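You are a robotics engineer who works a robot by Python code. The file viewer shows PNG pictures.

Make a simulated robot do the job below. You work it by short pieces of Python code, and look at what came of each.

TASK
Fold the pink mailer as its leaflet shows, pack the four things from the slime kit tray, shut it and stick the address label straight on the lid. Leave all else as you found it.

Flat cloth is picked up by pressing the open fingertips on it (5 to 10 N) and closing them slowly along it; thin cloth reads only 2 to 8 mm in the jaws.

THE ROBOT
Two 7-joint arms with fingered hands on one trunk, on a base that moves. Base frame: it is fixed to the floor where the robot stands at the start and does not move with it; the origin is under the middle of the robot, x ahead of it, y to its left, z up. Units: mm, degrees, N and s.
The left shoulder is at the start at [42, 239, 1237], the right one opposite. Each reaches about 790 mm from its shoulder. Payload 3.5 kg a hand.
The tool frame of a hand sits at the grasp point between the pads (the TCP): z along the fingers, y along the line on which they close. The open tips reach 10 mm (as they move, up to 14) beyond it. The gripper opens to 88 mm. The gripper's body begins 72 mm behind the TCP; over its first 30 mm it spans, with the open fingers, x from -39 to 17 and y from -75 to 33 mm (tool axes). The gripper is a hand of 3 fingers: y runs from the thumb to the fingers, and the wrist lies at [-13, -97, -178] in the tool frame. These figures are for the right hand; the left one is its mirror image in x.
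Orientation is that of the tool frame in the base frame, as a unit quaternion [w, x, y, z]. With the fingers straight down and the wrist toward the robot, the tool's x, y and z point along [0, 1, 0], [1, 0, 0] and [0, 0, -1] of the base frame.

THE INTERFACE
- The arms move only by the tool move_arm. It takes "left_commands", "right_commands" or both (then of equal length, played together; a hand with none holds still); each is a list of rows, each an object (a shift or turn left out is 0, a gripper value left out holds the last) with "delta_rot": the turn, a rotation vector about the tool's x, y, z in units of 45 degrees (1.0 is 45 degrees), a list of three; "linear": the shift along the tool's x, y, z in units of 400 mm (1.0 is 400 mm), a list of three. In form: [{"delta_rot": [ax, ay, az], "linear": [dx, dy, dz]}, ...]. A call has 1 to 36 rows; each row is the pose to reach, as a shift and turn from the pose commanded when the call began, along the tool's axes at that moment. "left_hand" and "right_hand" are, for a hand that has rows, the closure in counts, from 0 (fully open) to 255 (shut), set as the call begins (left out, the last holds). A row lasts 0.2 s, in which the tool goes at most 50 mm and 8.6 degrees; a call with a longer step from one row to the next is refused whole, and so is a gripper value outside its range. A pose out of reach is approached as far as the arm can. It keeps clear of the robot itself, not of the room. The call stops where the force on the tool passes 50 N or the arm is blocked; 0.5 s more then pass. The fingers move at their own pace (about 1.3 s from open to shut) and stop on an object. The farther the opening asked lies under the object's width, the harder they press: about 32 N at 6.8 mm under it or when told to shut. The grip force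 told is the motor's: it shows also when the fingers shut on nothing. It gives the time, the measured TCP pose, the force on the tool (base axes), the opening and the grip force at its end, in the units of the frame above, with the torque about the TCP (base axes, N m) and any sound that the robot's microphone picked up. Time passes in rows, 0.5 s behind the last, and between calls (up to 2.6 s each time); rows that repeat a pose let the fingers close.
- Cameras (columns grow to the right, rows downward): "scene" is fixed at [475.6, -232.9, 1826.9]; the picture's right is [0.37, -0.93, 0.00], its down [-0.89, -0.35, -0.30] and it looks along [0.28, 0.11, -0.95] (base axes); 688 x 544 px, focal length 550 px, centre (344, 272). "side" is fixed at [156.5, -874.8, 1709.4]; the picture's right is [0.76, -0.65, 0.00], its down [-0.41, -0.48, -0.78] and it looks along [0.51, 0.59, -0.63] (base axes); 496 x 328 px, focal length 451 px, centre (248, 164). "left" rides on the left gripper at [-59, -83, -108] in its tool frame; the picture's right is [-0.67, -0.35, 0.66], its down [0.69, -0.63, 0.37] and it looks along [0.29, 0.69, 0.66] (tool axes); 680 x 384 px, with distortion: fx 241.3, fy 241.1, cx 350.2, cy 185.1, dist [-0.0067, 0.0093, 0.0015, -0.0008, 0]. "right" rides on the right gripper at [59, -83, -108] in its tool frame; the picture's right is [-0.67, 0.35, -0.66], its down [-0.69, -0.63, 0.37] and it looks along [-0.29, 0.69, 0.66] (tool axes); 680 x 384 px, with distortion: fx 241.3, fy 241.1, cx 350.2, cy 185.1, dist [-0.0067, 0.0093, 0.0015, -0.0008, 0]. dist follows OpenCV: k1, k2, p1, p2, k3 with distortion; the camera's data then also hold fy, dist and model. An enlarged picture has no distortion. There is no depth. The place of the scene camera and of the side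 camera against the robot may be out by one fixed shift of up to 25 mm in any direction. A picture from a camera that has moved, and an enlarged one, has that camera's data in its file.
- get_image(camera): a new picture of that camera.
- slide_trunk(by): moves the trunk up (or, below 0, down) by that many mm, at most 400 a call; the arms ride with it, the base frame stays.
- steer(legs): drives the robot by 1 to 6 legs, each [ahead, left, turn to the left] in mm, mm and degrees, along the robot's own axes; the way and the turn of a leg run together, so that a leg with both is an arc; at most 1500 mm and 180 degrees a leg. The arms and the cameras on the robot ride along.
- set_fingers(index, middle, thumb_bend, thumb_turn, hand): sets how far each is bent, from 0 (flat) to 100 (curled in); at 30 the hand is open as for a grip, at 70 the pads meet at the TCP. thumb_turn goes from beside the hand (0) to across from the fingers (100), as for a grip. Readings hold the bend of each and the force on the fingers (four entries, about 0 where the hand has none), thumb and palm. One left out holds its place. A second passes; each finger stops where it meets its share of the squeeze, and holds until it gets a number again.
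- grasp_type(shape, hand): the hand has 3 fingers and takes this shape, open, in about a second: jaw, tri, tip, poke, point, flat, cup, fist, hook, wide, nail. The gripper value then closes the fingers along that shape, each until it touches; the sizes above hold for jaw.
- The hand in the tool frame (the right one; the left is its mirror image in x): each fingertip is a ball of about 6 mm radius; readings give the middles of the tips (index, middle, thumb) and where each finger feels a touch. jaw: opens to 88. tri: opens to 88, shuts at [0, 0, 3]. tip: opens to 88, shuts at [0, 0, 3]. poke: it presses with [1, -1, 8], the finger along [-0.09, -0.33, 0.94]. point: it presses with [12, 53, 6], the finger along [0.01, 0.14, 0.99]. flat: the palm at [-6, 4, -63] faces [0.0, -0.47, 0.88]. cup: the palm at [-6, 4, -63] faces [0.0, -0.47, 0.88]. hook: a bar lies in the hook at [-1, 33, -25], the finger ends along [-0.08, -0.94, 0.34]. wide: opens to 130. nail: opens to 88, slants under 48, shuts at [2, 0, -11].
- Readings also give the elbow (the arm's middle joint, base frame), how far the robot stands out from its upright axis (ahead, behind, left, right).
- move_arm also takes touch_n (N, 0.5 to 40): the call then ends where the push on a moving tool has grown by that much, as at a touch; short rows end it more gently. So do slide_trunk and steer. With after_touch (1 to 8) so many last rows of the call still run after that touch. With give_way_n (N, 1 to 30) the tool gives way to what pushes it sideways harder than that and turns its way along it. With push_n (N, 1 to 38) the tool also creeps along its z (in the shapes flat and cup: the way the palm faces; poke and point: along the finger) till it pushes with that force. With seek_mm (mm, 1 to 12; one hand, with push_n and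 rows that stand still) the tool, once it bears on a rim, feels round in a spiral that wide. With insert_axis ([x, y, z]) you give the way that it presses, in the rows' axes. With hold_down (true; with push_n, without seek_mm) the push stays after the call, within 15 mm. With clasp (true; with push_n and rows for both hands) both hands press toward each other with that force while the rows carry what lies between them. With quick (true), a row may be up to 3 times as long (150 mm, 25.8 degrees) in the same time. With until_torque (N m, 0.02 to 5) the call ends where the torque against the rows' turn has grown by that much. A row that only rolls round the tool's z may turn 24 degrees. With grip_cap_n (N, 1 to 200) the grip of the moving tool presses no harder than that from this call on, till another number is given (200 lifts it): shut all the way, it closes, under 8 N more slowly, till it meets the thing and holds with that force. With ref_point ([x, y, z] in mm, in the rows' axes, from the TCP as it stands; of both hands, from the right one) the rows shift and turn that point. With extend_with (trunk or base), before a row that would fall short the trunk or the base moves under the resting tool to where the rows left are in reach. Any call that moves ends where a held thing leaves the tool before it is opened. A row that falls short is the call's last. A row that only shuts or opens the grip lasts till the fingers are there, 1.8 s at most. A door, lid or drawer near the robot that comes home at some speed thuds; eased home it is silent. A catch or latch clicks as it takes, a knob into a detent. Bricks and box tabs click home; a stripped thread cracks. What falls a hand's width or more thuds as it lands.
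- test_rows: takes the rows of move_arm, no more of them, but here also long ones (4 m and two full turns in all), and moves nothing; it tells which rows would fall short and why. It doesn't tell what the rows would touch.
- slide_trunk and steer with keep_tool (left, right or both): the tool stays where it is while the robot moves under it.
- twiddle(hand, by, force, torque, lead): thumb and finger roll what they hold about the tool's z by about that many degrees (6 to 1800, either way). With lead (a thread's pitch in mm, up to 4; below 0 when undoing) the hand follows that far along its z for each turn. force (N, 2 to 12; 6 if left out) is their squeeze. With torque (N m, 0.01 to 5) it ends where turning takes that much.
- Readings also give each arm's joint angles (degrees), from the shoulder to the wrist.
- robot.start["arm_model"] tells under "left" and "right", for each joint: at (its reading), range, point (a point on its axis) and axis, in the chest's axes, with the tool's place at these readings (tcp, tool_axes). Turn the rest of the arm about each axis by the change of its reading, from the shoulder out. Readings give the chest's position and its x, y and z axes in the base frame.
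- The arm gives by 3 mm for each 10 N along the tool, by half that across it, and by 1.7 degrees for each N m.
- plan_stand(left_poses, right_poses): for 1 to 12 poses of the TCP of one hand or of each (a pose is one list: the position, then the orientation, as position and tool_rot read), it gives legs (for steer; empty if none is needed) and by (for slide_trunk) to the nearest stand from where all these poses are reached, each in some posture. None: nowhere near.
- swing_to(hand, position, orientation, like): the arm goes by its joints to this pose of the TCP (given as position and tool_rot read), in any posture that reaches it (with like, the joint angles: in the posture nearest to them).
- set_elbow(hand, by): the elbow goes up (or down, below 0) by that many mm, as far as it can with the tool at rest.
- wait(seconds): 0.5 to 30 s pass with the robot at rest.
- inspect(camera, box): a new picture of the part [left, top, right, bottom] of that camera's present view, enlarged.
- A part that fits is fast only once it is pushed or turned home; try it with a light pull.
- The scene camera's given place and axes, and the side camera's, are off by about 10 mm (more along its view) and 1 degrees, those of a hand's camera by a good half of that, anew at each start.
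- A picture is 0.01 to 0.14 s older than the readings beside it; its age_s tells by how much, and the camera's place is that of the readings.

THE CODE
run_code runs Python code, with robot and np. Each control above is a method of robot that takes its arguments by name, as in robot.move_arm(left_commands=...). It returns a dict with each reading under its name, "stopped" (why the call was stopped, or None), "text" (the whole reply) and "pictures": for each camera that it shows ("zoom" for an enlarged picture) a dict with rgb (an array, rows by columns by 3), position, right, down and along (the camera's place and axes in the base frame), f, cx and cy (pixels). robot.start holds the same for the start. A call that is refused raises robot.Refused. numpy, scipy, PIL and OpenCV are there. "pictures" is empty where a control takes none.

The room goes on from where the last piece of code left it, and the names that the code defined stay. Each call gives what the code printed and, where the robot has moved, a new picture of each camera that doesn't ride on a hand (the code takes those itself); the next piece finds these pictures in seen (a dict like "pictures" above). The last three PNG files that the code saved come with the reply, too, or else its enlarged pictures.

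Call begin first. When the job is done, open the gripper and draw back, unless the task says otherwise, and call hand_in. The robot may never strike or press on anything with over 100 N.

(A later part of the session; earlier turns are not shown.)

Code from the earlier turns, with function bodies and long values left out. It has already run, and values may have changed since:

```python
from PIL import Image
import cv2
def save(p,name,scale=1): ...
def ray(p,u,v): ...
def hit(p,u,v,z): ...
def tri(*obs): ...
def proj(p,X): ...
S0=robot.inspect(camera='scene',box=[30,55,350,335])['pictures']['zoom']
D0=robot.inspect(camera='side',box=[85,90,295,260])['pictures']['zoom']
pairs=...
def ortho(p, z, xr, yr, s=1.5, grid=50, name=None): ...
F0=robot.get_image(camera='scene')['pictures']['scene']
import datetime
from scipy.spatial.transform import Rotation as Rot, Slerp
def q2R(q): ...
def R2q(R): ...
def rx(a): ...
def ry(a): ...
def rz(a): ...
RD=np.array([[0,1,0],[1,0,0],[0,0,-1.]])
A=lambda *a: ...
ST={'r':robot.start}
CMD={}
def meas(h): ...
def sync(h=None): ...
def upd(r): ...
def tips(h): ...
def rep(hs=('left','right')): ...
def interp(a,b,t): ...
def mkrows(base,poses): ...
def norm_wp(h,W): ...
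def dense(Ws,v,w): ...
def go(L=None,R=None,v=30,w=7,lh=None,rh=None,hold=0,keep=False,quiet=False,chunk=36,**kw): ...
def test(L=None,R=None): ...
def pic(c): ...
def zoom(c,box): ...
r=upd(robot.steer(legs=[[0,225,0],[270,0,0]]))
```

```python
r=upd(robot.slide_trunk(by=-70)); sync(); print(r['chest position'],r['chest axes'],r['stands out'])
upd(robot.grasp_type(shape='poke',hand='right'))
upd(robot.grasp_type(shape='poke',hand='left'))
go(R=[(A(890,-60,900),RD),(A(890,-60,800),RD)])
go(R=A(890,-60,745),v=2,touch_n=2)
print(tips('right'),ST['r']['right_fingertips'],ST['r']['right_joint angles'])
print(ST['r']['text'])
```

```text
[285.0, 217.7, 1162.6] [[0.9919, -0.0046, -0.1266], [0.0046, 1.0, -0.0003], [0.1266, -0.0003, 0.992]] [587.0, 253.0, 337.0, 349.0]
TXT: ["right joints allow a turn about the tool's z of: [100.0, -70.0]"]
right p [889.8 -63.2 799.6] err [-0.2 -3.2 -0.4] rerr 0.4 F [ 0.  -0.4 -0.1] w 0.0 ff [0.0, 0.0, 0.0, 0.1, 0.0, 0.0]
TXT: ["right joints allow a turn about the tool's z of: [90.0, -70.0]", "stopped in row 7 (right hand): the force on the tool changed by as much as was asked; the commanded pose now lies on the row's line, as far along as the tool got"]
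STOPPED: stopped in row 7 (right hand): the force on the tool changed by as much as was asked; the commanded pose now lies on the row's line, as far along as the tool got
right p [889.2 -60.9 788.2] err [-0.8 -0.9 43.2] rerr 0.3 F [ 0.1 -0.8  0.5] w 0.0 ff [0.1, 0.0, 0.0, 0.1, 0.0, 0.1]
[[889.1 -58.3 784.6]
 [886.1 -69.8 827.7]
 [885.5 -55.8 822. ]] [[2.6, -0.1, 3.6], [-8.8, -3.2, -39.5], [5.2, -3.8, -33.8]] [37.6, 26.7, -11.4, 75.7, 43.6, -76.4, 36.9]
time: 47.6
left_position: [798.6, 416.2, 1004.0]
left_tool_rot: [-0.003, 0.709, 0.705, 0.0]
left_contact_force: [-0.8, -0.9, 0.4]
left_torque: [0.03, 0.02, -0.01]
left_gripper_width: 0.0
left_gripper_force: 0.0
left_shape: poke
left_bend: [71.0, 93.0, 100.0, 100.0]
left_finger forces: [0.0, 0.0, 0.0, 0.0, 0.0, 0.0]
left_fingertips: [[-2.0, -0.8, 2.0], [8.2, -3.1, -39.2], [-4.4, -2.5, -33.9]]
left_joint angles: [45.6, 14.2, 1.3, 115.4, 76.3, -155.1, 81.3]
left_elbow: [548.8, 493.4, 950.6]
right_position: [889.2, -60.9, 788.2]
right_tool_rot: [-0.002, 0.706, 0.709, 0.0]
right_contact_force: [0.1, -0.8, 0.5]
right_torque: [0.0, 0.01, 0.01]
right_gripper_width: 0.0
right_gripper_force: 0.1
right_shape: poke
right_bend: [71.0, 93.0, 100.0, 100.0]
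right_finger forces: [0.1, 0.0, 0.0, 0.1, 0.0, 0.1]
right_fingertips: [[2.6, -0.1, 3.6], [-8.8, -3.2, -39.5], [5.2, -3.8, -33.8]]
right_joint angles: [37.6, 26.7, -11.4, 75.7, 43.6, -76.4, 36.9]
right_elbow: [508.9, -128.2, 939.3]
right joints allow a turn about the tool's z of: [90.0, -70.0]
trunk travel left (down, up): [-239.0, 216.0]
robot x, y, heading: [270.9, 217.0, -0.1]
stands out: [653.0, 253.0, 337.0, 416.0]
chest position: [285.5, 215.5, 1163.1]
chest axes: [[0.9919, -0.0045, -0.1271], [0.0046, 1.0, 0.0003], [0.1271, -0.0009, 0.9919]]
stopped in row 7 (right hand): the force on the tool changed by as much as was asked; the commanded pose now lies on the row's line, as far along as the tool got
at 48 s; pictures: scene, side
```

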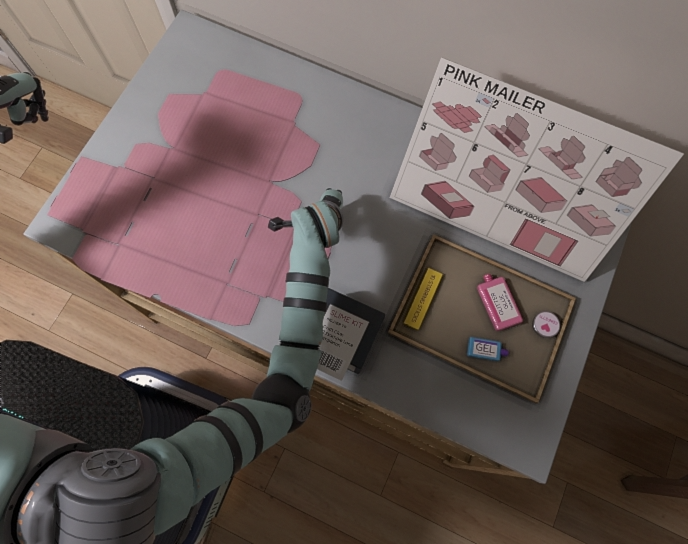

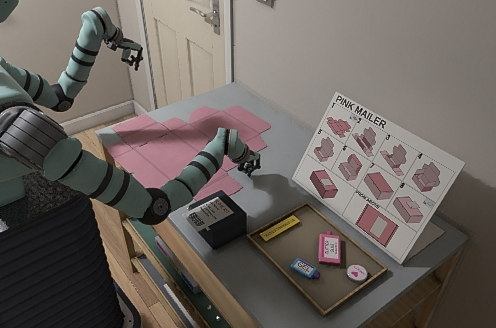

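```python
for i in range(8):
    p=CMD['right'][0]
    r=go(R=p-A(0,0,1.5),keep=True,hold=2,quiet=True)
    print(CMD['right'][0],meas('right')[0],r['right_contact_force'],r['right_finger forces'],tips('right')[0])
    if r['right_contact_force'][2]>4: break
print(r['text'])
```

```text
TXT: ["right joints allow a turn about the tool's z of: [90.0, -70.0]"]
[889.2 -60.9 786.7] [890.6 -60.  787.5] [0.9, -0.4, 1.8] [2.5, 0.1, 0.0, 0.0, 0.0, 0.0] [889.  -57.6 785.6]
TXT: ["right joints allow a turn about the tool's z of: [90.0, -70.0]"]
[889.2 -60.9 785.2] [890.4 -59.9 787.8] [0.5, -1.4, 7.2] [7.0, 0.1, 0.0, 0.0, 0.0, 0.0] [889.9 -58.3 785.4]
time: 49.1
left_position: [797.6, 415.5, 1003.8]
left_tool_rot: [-0.002, 0.709, 0.705, 0.001]
left_contact_force: [0.1, 0.1, -0.2]
left_mean force: [-0.06, 0.51, 0.17]
left_torque: [0.0, 0.04, -0.02]
left_gripper_width: 0.0
left_gripper_force: 0.1
left_shape: poke
left_bend: [71.0, 93.0, 100.0, 100.0]
left_finger forces: [0.1, 0.0, 0.0, 0.1, 0.1, 0.0]
left_fingertips: [[-2.0, -0.8, 2.0], [8.2, -3.1, -39.2], [-4.4, -2.5, -33.9]]
left_joint angles: [45.6, 14.3, 1.3, 115.3, 76.1, -154.9, 81.2]
left_elbow: [548.8, 493.4, 950.6]
right_position: [890.4, -59.9, 787.8]
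right_tool_rot: [0.0, 0.705, 0.709, 0.001]
right_contact_force: [0.5, -1.4, 7.2]
right_mean force: [0.47, -0.84, 6.57]
right_torque: [0.03, -0.01, -0.01]
right_gripper_width: 0.0
right_gripper_force: 0.1
right_shape: poke
right_bend: [71.0, 93.0, 100.0, 100.0]
right_finger forces: [7.0, 0.1, 0.0, 0.0, 0.0, 0.0]
right_fingertips: [[1.6, -0.5, 2.4], [-8.8, -3.2, -39.5], [5.2, -3.8, -33.8]]
right_touch: [[3.8, 3.4, 9.0], -, -]
right_joint angles: [37.8, 26.5, -11.5, 75.1, 43.3, -75.8, 36.6]
right_elbow: [510.3, -130.8, 942.6]
right joints allow a turn about the tool's z of: [90.0, -70.0]
trunk travel left (down, up): [-239.0, 216.0]
robot x, y, heading: [270.9, 217.0, -0.1]
stands out: [654.0, 253.0, 337.0, 415.0]
chest position: [284.3, 216.4, 1163.2]
chest axes: [[0.9921, -0.0046, -0.1256], [0.0047, 1.0, 0.0], [0.1256, -0.0006, 0.9921]]
at 49 s; pictures: scene, side
```

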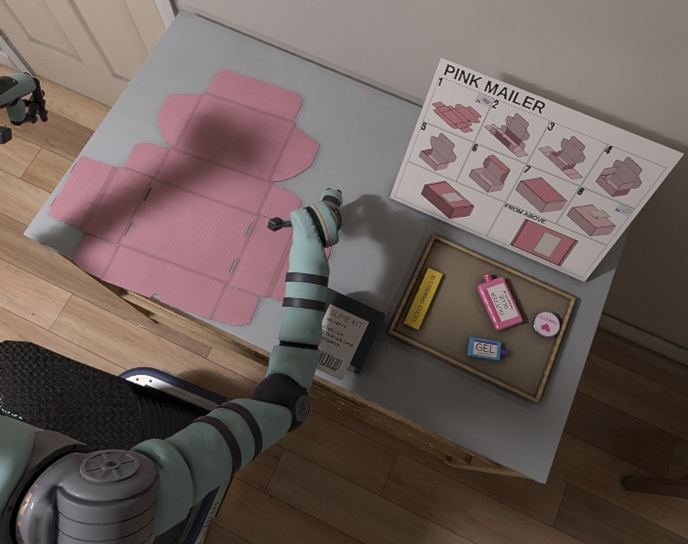

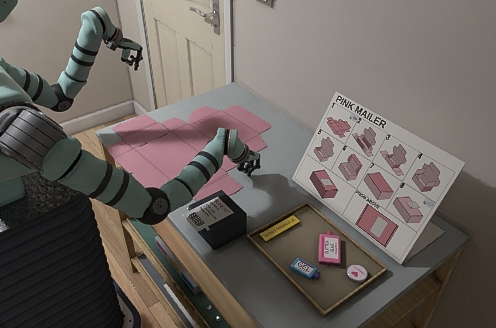

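```python
import inspect as _i
def go(L=None,R=None,v=30,w=7,lh=None,rh=None,hold=0,keep=False,quiet=False,chunk=36,**kw):
    Ws={}
    for h,W in (('left',L),('right',R)):
        if W is not None:
            Ws[h]=norm_wp(h,W)
            if not keep and np.linalg.norm(ST['r'][h+'_contact_force'])<2.0 and max(ST['r'][h+'_finger forces'])<0.6: sync(h)
    D=dense(Ws,v,w)
    for h in D: D[h]+=[D[h][-1]]*hold
    n=len(next(iter(D.values())))
    for s in range(0,n,chunk):
        a=dict(kw)
        for h in D:
            a[h+'_commands']=mkrows(CMD[h],D[h][s:s+chunk])
        if lh is not None and 'left' in D: a['left_hand']=int(lh)
        if rh is not None and 'right' in D: a['right_hand']=int(rh)
        r=upd(robot.move_arm(**a))
        for h in D: CMD[h]=D[h][s:s+chunk][-1]
        extra=[l for l in r['text'].split('\n') if not any(l.startswith(x) for x in ('left_','right_','time','trunk travel','robot x','stands','chest','left joints allow','right joints allow','stopped in'))]
        if extra: print('TXT:',extra)
        if r['stopped'] or 'push_n' in kw:
            if not quiet: rep(list(D))
            for h in D: sync(h)
            if r['stopped']: return r
    if not quiet and 'push_n' not in kw: rep(list(D))
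    return r
TZ=779.0
VIEWS=[]
def view(h):
    p=pic(h); p['hand']=h; p['tool']=meas(h); p['tips']=ST['r'][h+'_fingertips']; return p
go(R=A(890,-60,830)); 
ims=[]
for pr,yaw in [((780,-20,930),45),((680,60,930),20),((680,150,980),0),((760,120,900),60)]:
    go(R=(A(*pr),rz(yaw)@RD),hold=2); v=view('right'); VIEWS.append(v); ims.append(v['rgb'])
go(R=(A(680,-60,960),RD))
for pr,yaw in [((760,480,930),-45),((680,400,930),-20),((680,290,980),0),((760,330,900),-60)]:
    go(L=(A(*pr),rz(yaw)@RD),hold=2); v=view('left'); VIEWS.append(v); ims.append(v['rgb'])
Image.fromarray(np.vstack([np.hstack([ims[i],ims[i+4]]) for i in range(4)]).astype(np.uint8)).save('a.png')
```

```text
right p [889.  -58.5 831.9] err [-1.   1.5  1.9] rerr 0.1 F [-0.4 -0.9 -1.2] w 0.0 ff [0.0, 0.0, 0.0, 0.0, 0.0, 0.0]
right p [782.6 -19.1 929.6] err [ 2.6  0.9 -0.4] rerr 0.3 F [0.  0.2 0.1] w 0.0 ff [0.0, 0.1, 0.0, 0.0, 0.0, 0.0]
right p [680.9  55.8 927.8] err [ 0.9 -4.2 -2.2] rerr 0.3 F [ 0.4 -0.2 -0.1] w 0.0 ff [0.1, 0.0, 0.2, 0.1, 0.1, 0.1]
right p [677.5 151.  982.5] err [-2.5  1.   2.5] rerr 0.3 F [-0.5  0.3  1.1] w 0.0 ff [0.0, 0.0, 0.0, 0.1, 0.0, 0.0]
right p [760.2 123.1 900. ] err [0.2 3.1 0. ] rerr 0.4 F [ 0.   0.5 -0.5] w 0.0 ff [0.0, 0.1, 0.0, 0.1, 0.1, 0.0]
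right p [682.5 -60.2 961.8] err [ 2.5 -0.2  1.8] rerr 0.5 F [ 0.2  0.3 -0.4] w 0.0 ff [0.0, 0.0, 0.0, 0.0, 0.0, 0.0]
left p [761.4 478.7 932.2] err [ 1.4 -1.3  2.2] rerr 0.5 F [-0.2 -0.5  0.1] w 0.0 ff [0.1, 0.0, 0.1, 0.0, 0.1, 0.0]
left p [675.9 403.7 928. ] err [-4.1  3.7 -2. ] rerr 0.4 F [-0.8 -0.1  0. ] w 0.0 ff [0.0, 0.1, 0.0, 0.0, 0.1, 0.0]
left p [682.3 288.3 981.2] err [ 2.3 -1.7  1.2] rerr 0.4 F [-1.1  0.6  0.1] w 0.0 ff [0.0, 0.0, 0.0, 0.0, 0.1, 0.1]
left p [759.9 330.3 902. ] err [-0.1  0.3  2. ] rerr 0.5 F [0.1 0.7 0.5] w 0.0 ff [0.1, 0.0, 0.1, 0.1, 0.0, 0.1]
at 68 s; pictures: scene, side, a.png
```

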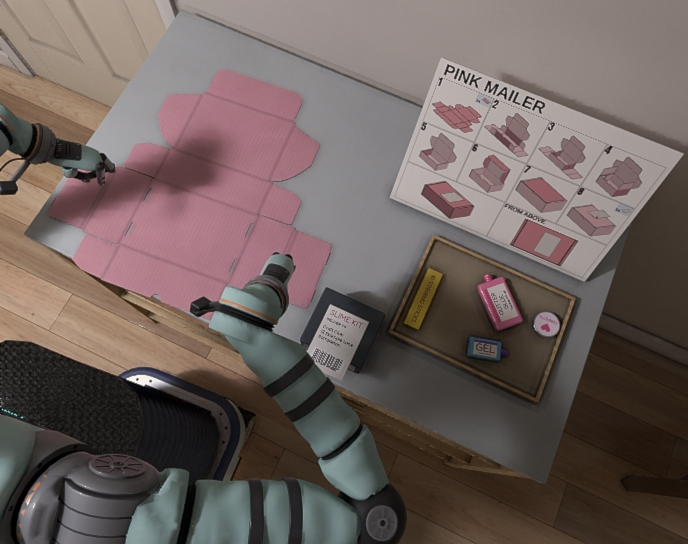

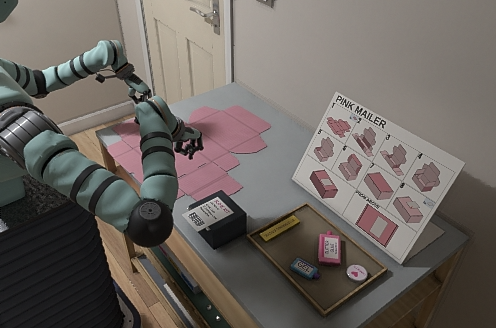

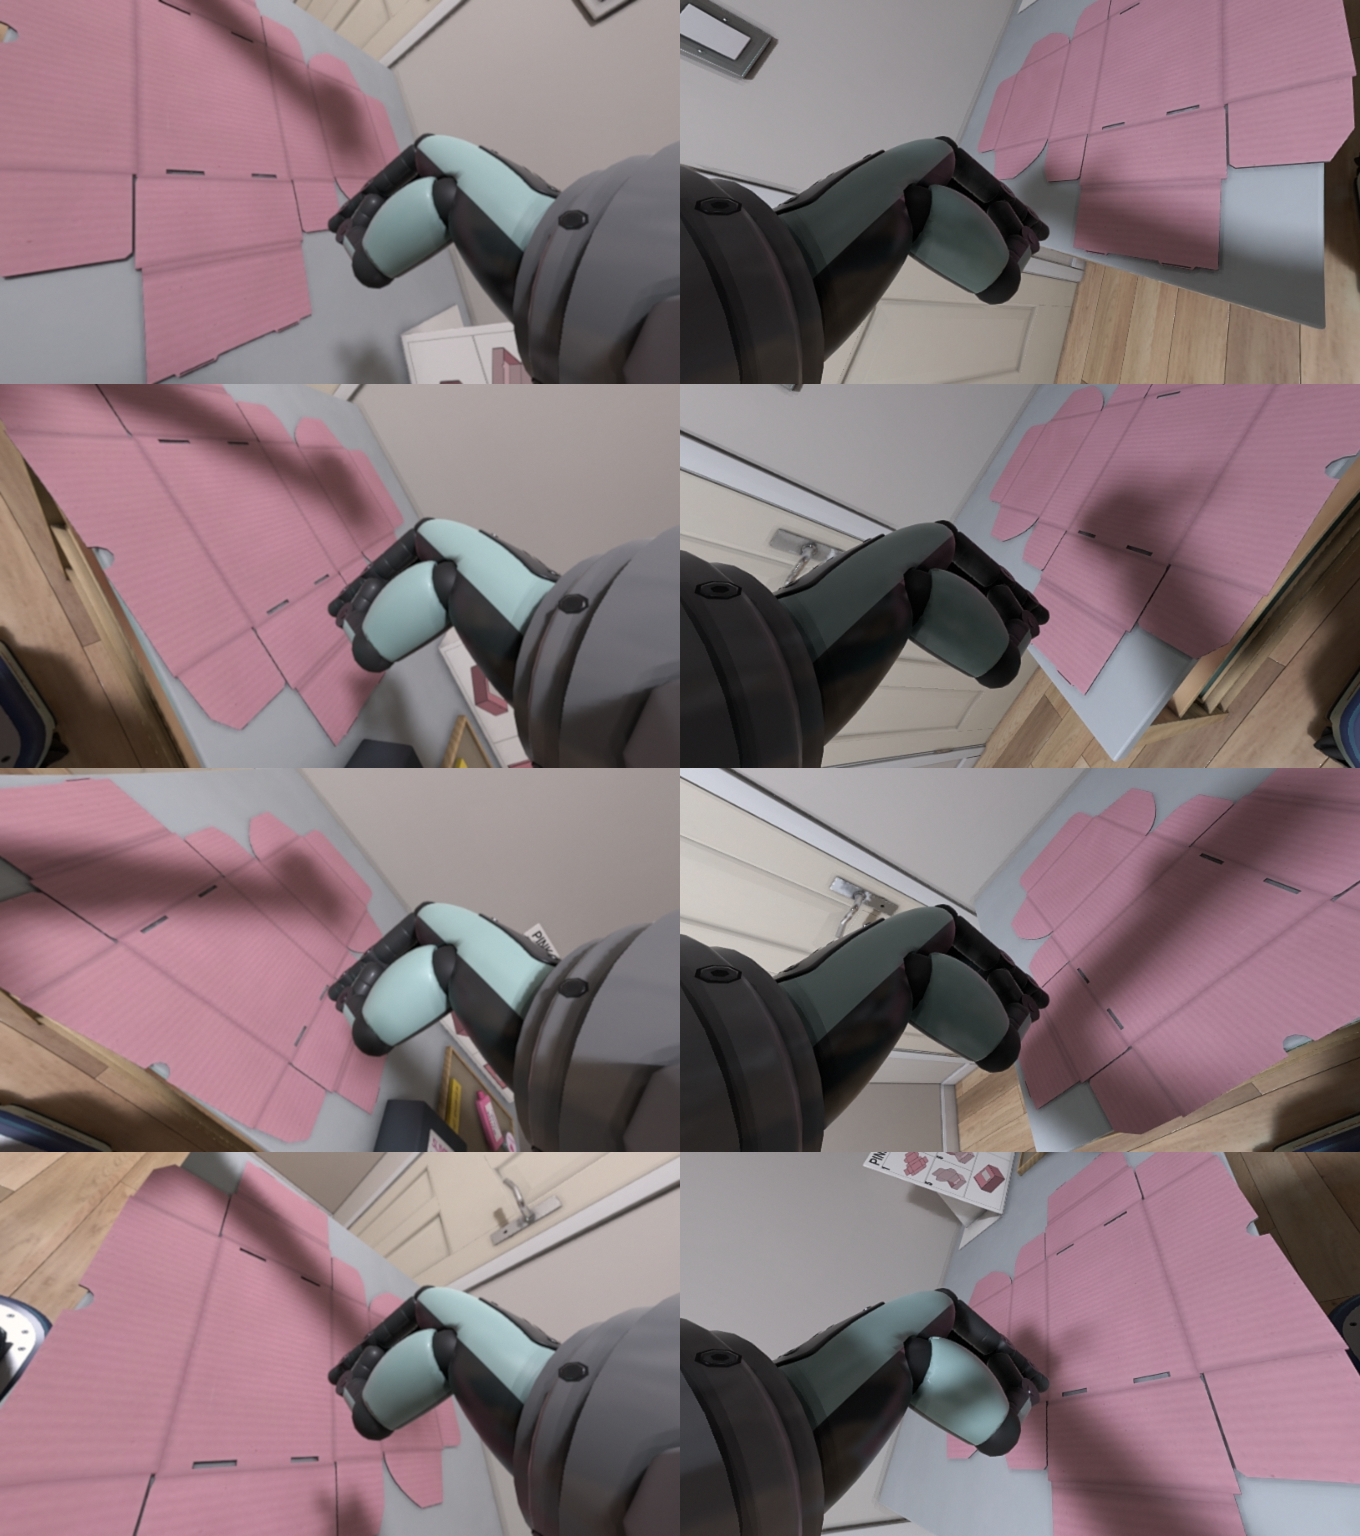

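```python
os_=[ortho(v,782,(560,1160),(-110,560),0.75,50) for v in VIEWS]
os_.append(ortho(S0,765,(560,1160),(-110,560),0.75,50))
Image.fromarray(np.vstack([np.hstack(os_[i*3:i*3+3]) for i in range(3)])).save('a.png')
for v in VIEWS[:1]+VIEWS[4:5]:
    p,R=v['tool']; print(R.T@(v['position']-p), np.round(R.T@v['along'],3).tolist(), v['position'].tolist(),v['along'].tolist())
```

```text
[  59.   -82.9 -108. ] [-0.285, 0.695, 0.66] [682.0, -35.4, 1037.4] [0.6957, 0.2855, -0.6591]
[ -57.7  -84.2 -106.4] [0.285, 0.695, 0.66] [660.6, 496.4, 1038.4] [0.6966, -0.2828, -0.6594]
at 68 s; pictures: a.png
```

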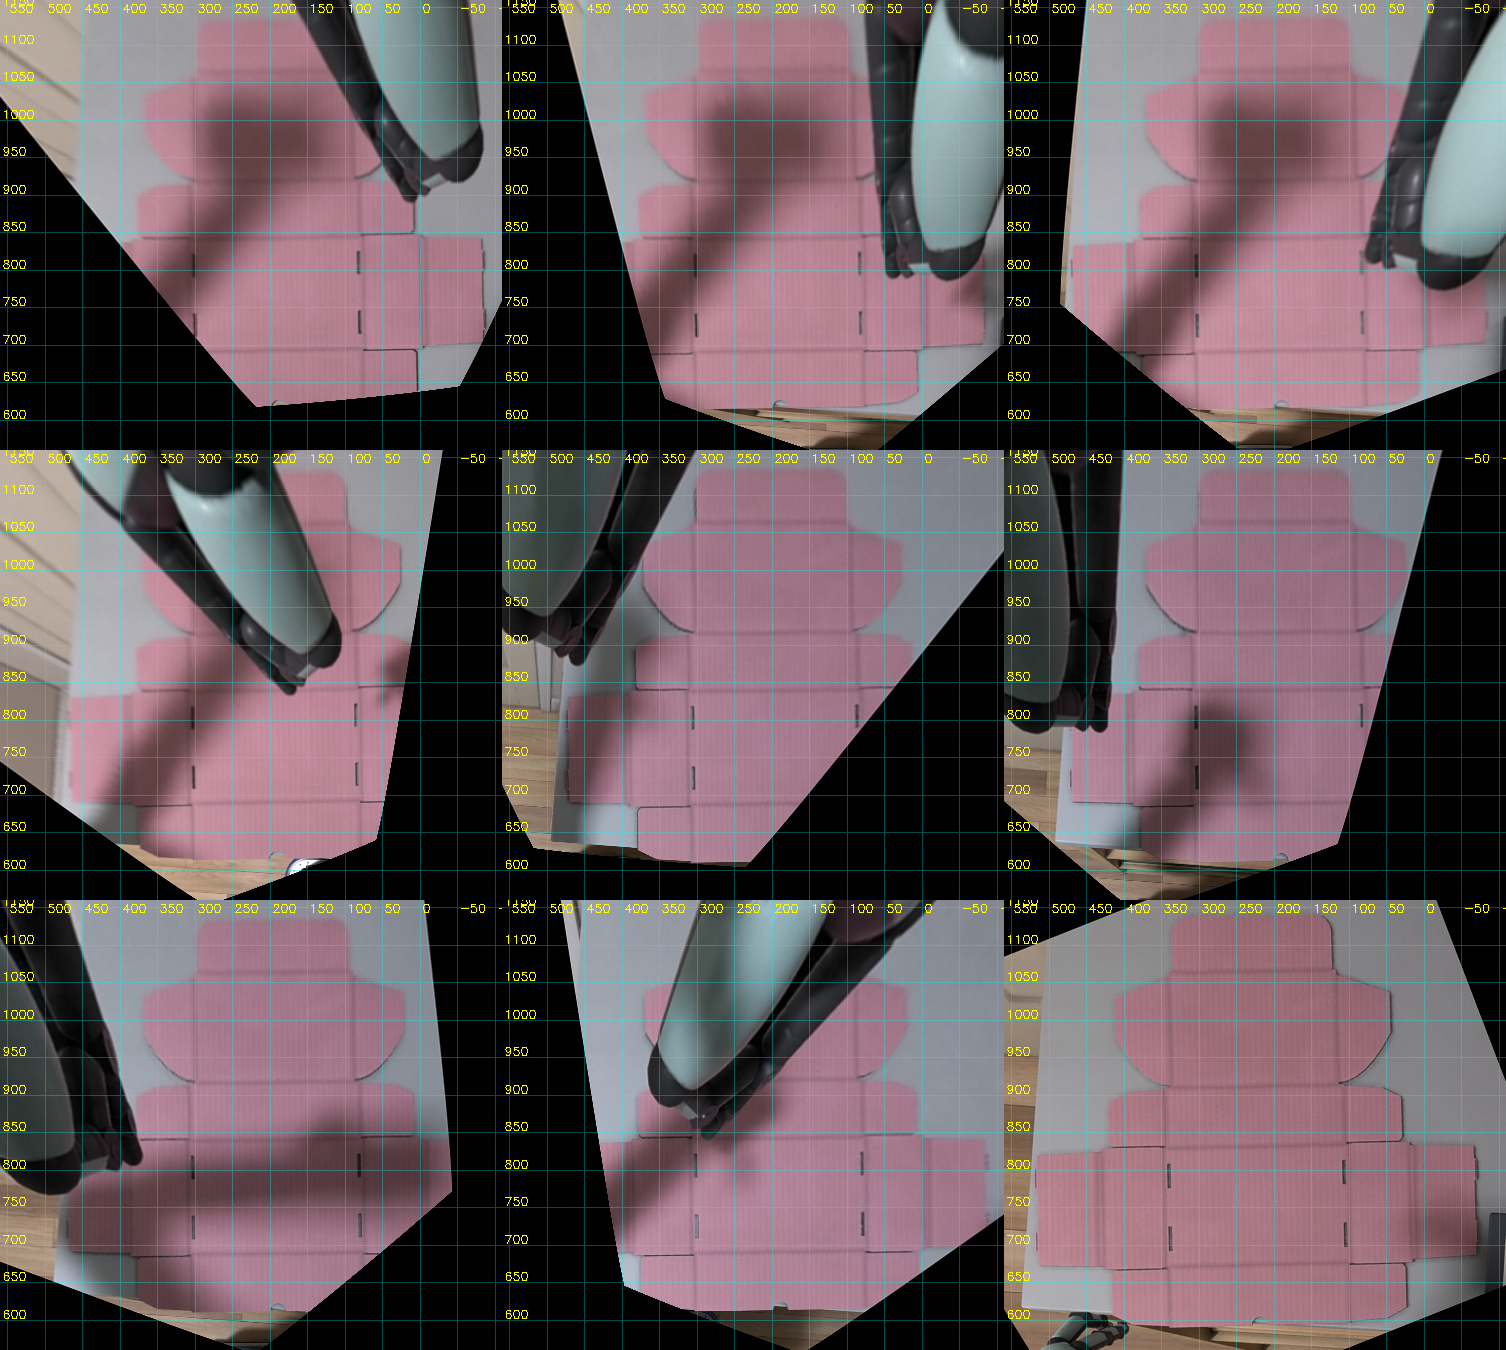

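```python
def handmask(v):
    m=np.full(v['rgb'].shape[:2],255,np.uint8)
    poly=np.array([[320,200],[360,165],[410,125],[470,130],[570,170],[680,140],[680,384],[500,384],[500,300],[455,255],[385,298],[345,280],[320,235]])
    if v['hand']=='left': poly[:,0]=700-poly[:,0]-3; poly[poly[:,0]<30,0]=0
    cv2.fillPoly(m,[poly],0); m[:3]=0;m[-3:]=0;m[:,:3]=0;m[:,-3:]=0
    return m
XR=(590,1160);YR=(-110,510)
def omask(v,z,xr,yr,s):
    q=dict(v); q['rgb']=np.repeat(handmask(v)[...,None],3,2); return ortho(q,z,xr,yr,s,0)[...,0]>250
acc=0;ws=0
Xg,Yg=np.meshgrid(XR[1]-(np.arange(1140)+.5)/2,YR[1]-(np.arange(1240)+.5)/2,indexing='ij')
for v in VIEWS:
    o=ortho(v,782,XR,YR,2,0).astype(float);m=omask(v,782,XR,YR,2)
    d2=(Xg-v['position'][0])**2+(Yg-v['position'][1])**2+(782-v['position'][2])**2
    w_=m*(1e5/d2)**3
    acc=acc+o*w_[...,None];ws=ws+w_
mos=(acc/(ws[...,None]+1e-12)).clip(0,255).astype(np.uint8)
m2=mos.copy()
for x in range(600,1160,50): cv2.line(m2,(0,(XR[1]-x)*2),(1240,(XR[1]-x)*2),(0,255,255),1);cv2.putText(m2,str(x),(2,(XR[1]-x)*2-2),0,.45,(255,255,0),1)
for y in range(-100,510,50): cv2.line(m2,((YR[1]-y)*2,0),((YR[1]-y)*2,1140),(0,255,255),1);cv2.putText(m2,str(y),((YR[1]-y)*2+2,12),0,.45,(255,255,0),1)
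Image.fromarray(cv2.addWeighted(mos,.7,m2,.3,0)).save('a.png')
```

```text
at 68 s; pictures: a.png
```

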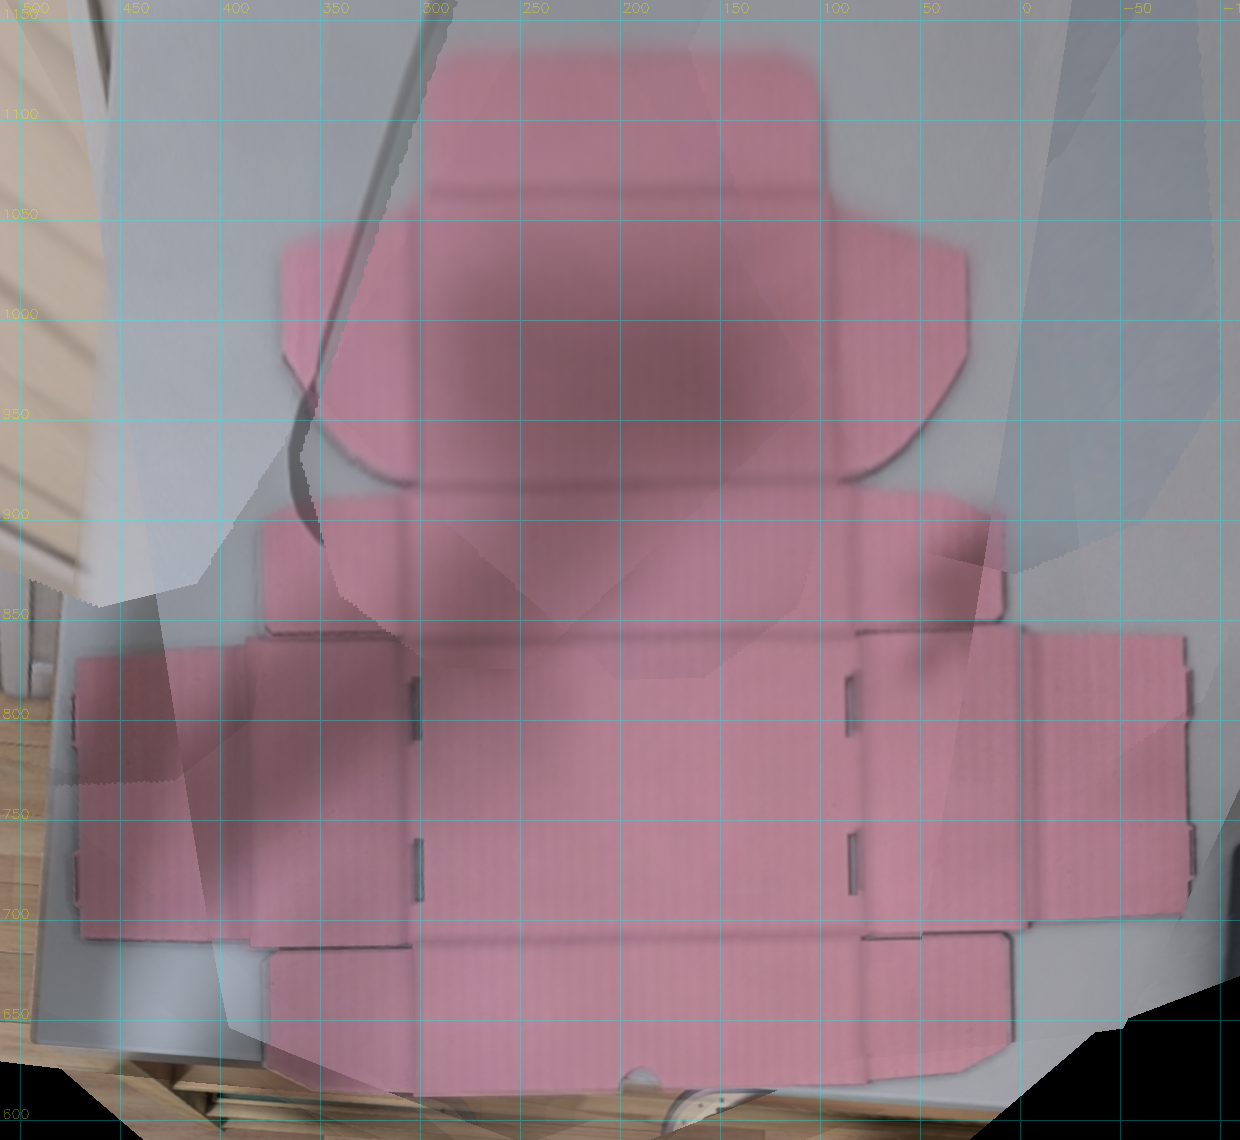

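```python
from scipy.optimize import least_squares
W3={'slotLb':(806,302,781),'slotLf':(725,300.5,781),'slotRb':(807,85.5,781),'slotRf':(728,83.5,781),'tablecorner':(639,494,779),'wingR':(1034,26,782),'wingL':(1036,369,782),'flapLf':(691,469,782),'flapLb':(831,472,782),'flapRb':(842,-82,782)}
CORR={}
def corr(p,c):
    q=dict(p);Rm=Rot.from_rotvec(c[3:]).as_matrix()
    q['position']=np.array(p['position'])+c[:3]
    for k in ('right','down','along'): q[k]=Rm@np.array(p[k])
    return q
def res(x):
    out=[]
    for k,(a,b) in pairs.items():
        out+=list((proj(corr(S0,x[:6]),W3[k])-np.array(a)/1.5)/1.0)
        out+=list((proj(corr(D0,x[6:12]),W3[k])-np.array(b)/2)/0.8)
    out+=list((x[:3]-x[12:15])/20)+list((x[6:9]-x[12:15])/20)+list(x[12:15]/15)+list(x[3:6]/.02)+list(x[9:12]/.02)
    return np.array(out)
s=least_squares(res,np.zeros(15)); print(s.x[:3],np.degrees(s.x[3:6]),s.x[6:9],np.degrees(s.x[9:12])); print(s.fun)
CORR['scene']=s.x[:6];CORR['side']=s.x[6:12]
def pic(c):
    p=robot.get_image(camera=c)['pictures'][c]; return corr(p,CORR[c]) if c in CORR else p
def zoom(c,box):
    p=robot.inspect(camera=c,box=[int(x) for x in box])['pictures']['zoom']; return corr(p,CORR[c]) if c in CORR else p
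ortho(corr(F0,CORR['scene']),781,(540,1250),(-700,600),1,50,'a.png')
go(R=(A(760,-60,830),rz(40)@RD),hold=2)
save(zoom('right',[0,100,400,384]),'b.png',1.5)
```

```text
[ 20.   -2.  -35.6] [-0.1 -0.2 -0.5] [ 17.8  13.1 -26.2] [ 0.2 -0.5 -0.5]
[ 3.   0.1  2.4  1.1  3.5  1.   2.2  1.9 -2.4 -0.3 -1.6  0.3 -1.8 -0.  -0.7  0.3 -2.1  1.6 -1.4 -0.1 -3.   1.2 -3.5  0.3  3.8 -2.7  3.4 -0.4 -0.9
  0.5 -1.5 -0.6 -0.8 -0.1 -0.8 -1.2  1.1 -1.3  1.7 -1.7  0.5 -0.2 -1.   0.4  0.5 -0.5  0.7  0.2 -1.1 -0.1 -0.2 -0.4  0.2 -0.4 -0.4]
right p [760.3 -61.8 827.6] err [ 0.3 -1.8 -2.4] rerr 0.5 F [0.9 0.6 0.4] w 0.0 ff [0.1, 0.1, 0.0, 0.0, 0.0, 0.1]
at 70 s; pictures: scene, side, a.png, b.png
```

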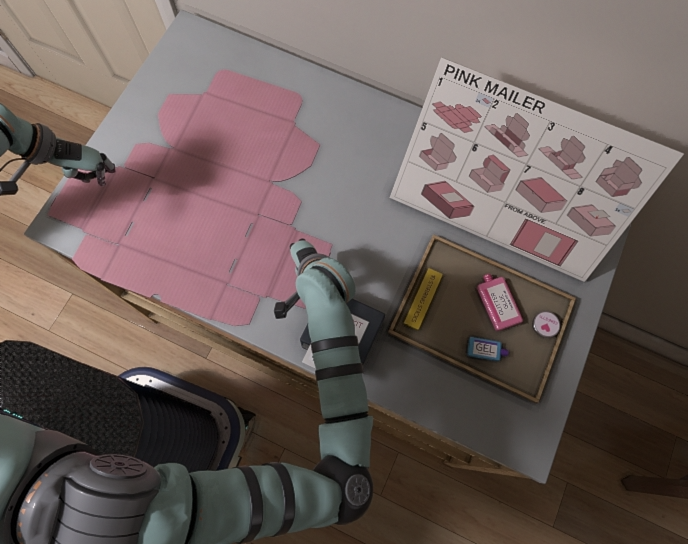

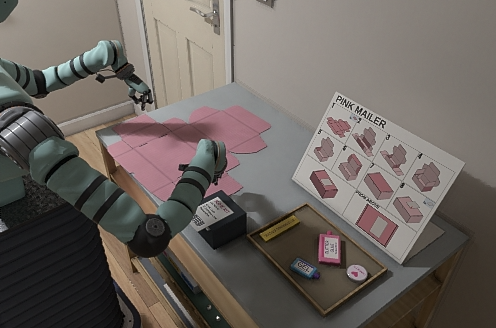

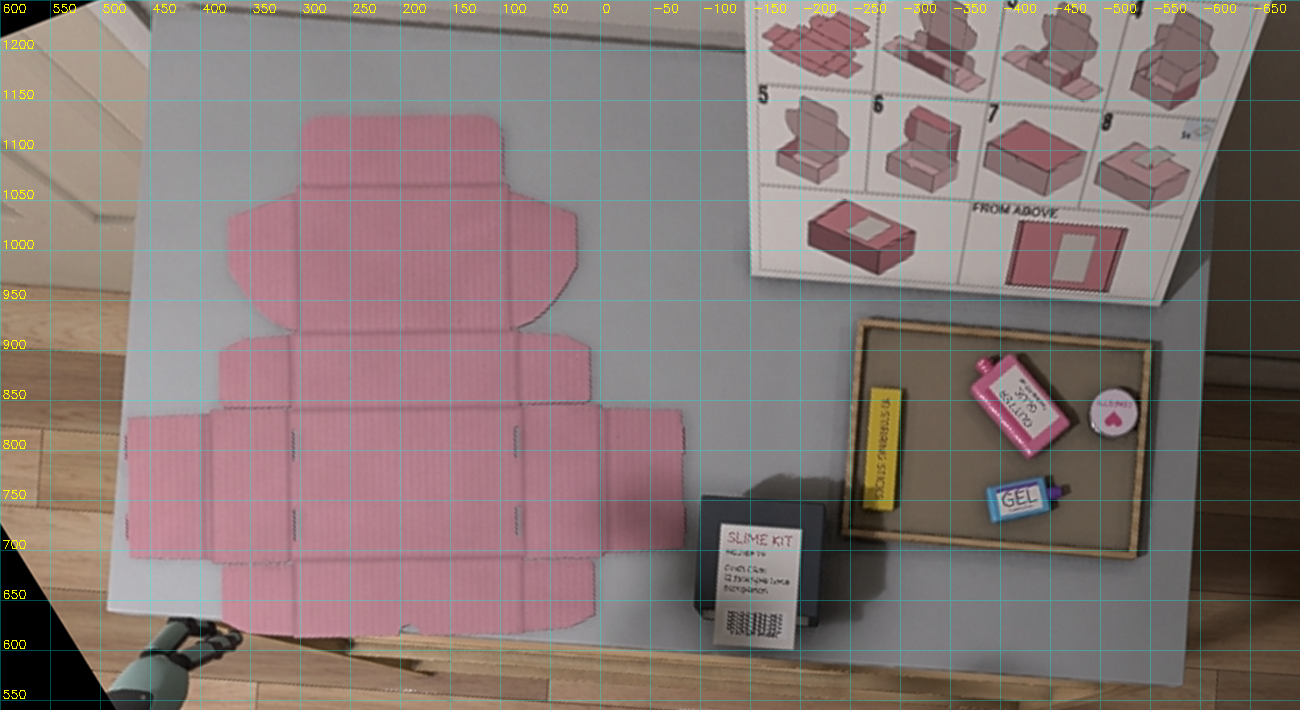

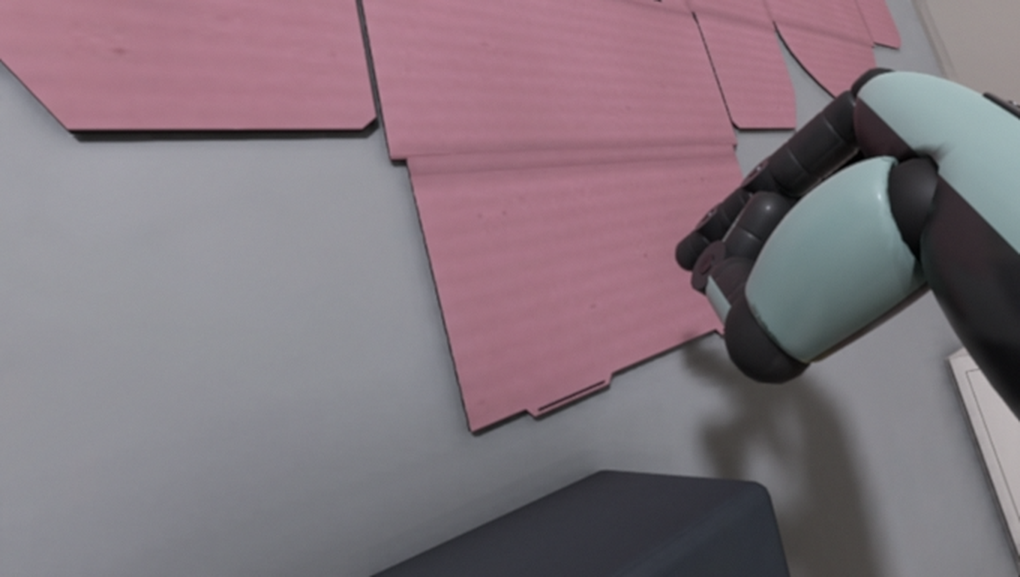

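```python
save(zoom('right',[10,110,190,212]),'a.png',1.5)
save(zoom('right',[160,205,320,295]),'b.png',1.5)
save(zoom('right',[240,80,380,180]),'c.png',1.5)
```

```text
at 70 s; pictures: a.png, b.png, c.png
```

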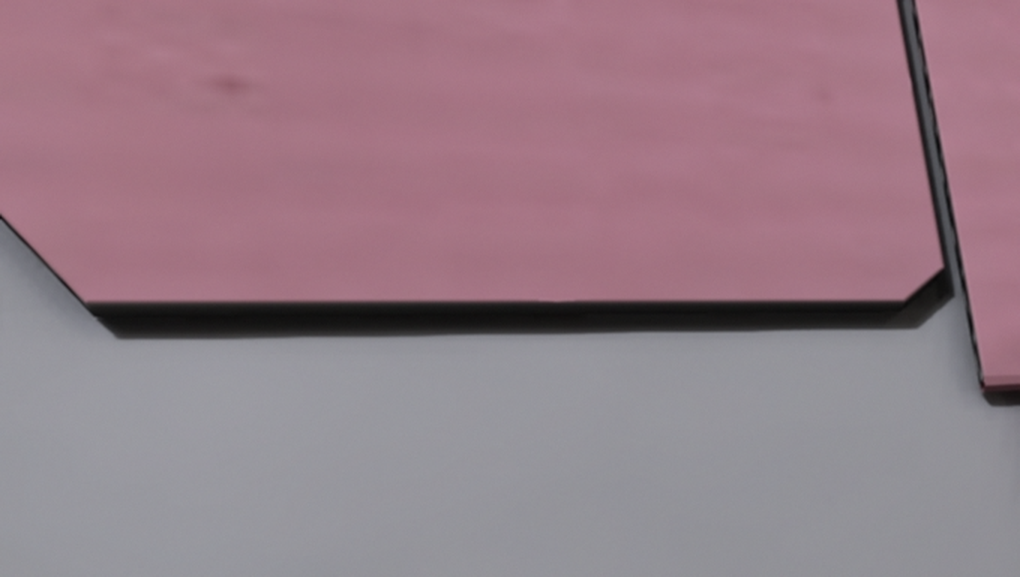

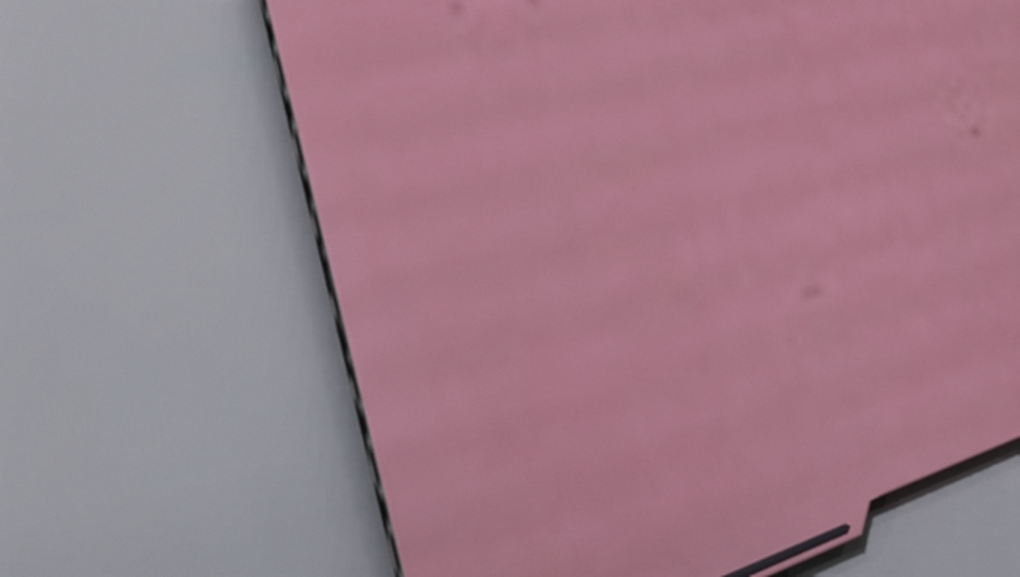

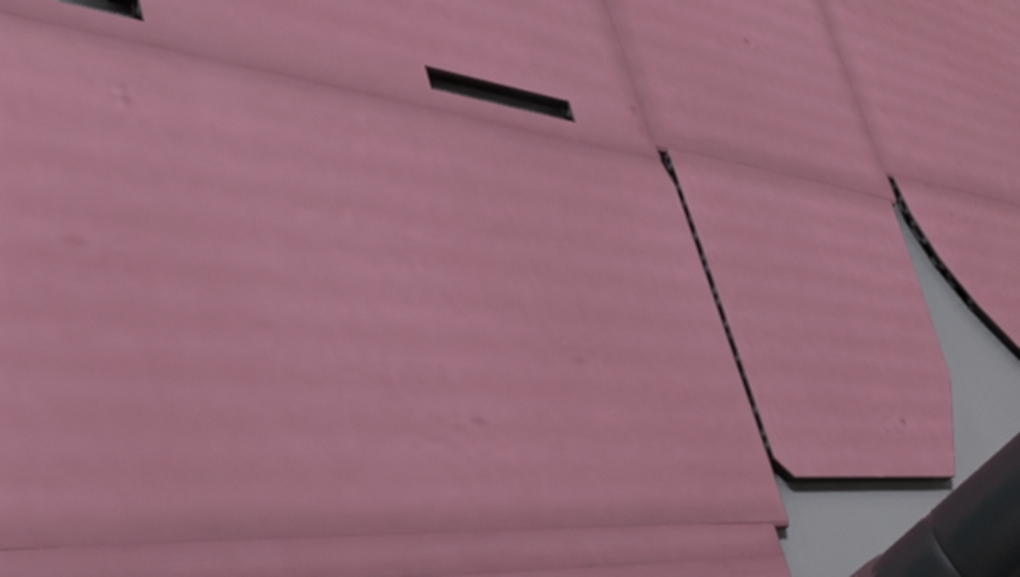

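```python
go(R=(A(760,0,880),rz(40)@RD),L=(A(680,480,920),rz(-45)@RD))
upd(robot.grasp_type(shape='jaw',hand='right'))
RH=rz(55)@RD
go(R=[(A(775,160,860),RH),(A(775,160,805),RH)],hold=2)
go(R=A(775,160,780),v=2,touch_n=3)
print(tips('right'),ST['r'].get('right_touch'))
```

```text
left p [680.1 477.8 919.2] err [ 0.1 -2.2 -0.8] rerr 0.3 F [ 0.1 -0.2 -0.2] w 0.0 ff [0.0, 0.0, 0.0, 0.1, 0.1, 0.0]
right p [756.8  -0.6 881.8] err [-3.2 -0.6  1.8] rerr 0.2 F [ 0.6  0.1 -0.3] w 0.0 ff [0.0, 0.0, 0.0, 0.1, 0.1, 0.1]
right p [780.  161.7 800.3] err [ 5.   1.7 -4.7] rerr 0.4 F [-0.3  0.6 -0.1] w 82.0 ff [0.0, 0.1, 0.0, 0.1, 0.0, 0.0]
STOPPED: stopped in row 8 (right hand): the force on the tool changed by as much as was asked; the commanded pose now lies on the row's line, as far along as the tool got
right p [773.5 158.4 791.6] err [-1.5 -1.6 11.6] rerr 0.3 F [ 0.  -0.8  1.2] w 81.8 ff [0.1, 1.3, 0.0, 0.0, 0.0, 0.0]
[[796.4 200.  788.6]
 [809.9 193.6 788.4]
 [744.3 117.5 791.5]] [None, [-7.3, 51.9, 9.6], None]
at 78 s; pictures: scene, side
```

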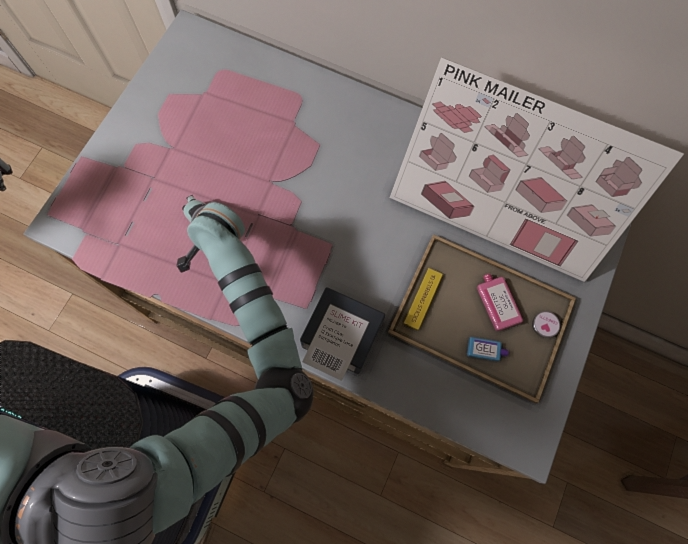

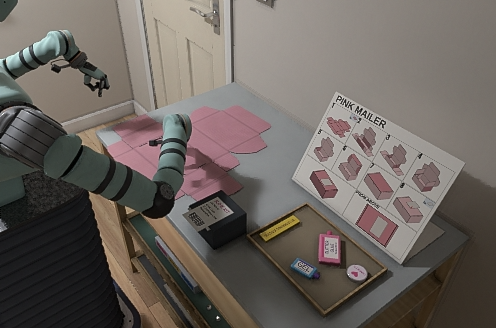

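```python
RH=rz(55)@RD@rx(-1.8)
p=meas('right')[0]
go(R=(p+A(0,0,-0.5),RH),hold=4,push_n=7)
print(tips('right'),ST['r'].get('right_touch'))
p,R_=meas('right')
go(R=(p+A(-15,30,0),R_),v=4,hold=2,push_n=7,hold_down=True)
print(tips('right'),ST['r'].get('right_touch'))
save(pic('right'),'a.png',1.5)
ortho(pic('scene'),781,(560,1160),(-140,560),1.5,50,'b.png');
```

```text
right p [773.5 157.7 790.7] err [ 0.  -0.7 -0.4] rerr 0.1 F [ 1.1 -1.7  7.9] w 80.4 ff [0.1, 4.3, 0.0, 0.0, 2.4, 0.0]
[[797.5 200.5 790.1]
 [809.8 193.1 788.9]
 [743.9 115.3 788.4]] [None, [-7.9, 52.6, 9.0], [0.2, -50.5, 6.4]]
right p [759.5 187.5 790.8] err [ 1.  -0.2  0.1] rerr 0.3 F [ 0.2 -2.2  6.2] w 77.4 ff [0.0, 2.8, 0.0, 0.1, 3.9, 0.0]
[[783.4 230.3 790.1]
 [795.7 222.9 788.8]
 [732.7 148.6 789.1]] [None, [-8.2, 51.9, 9.3], [3.6, -51.7, 7.0]]
at 83 s; pictures: scene, side, a.png, b.png
```

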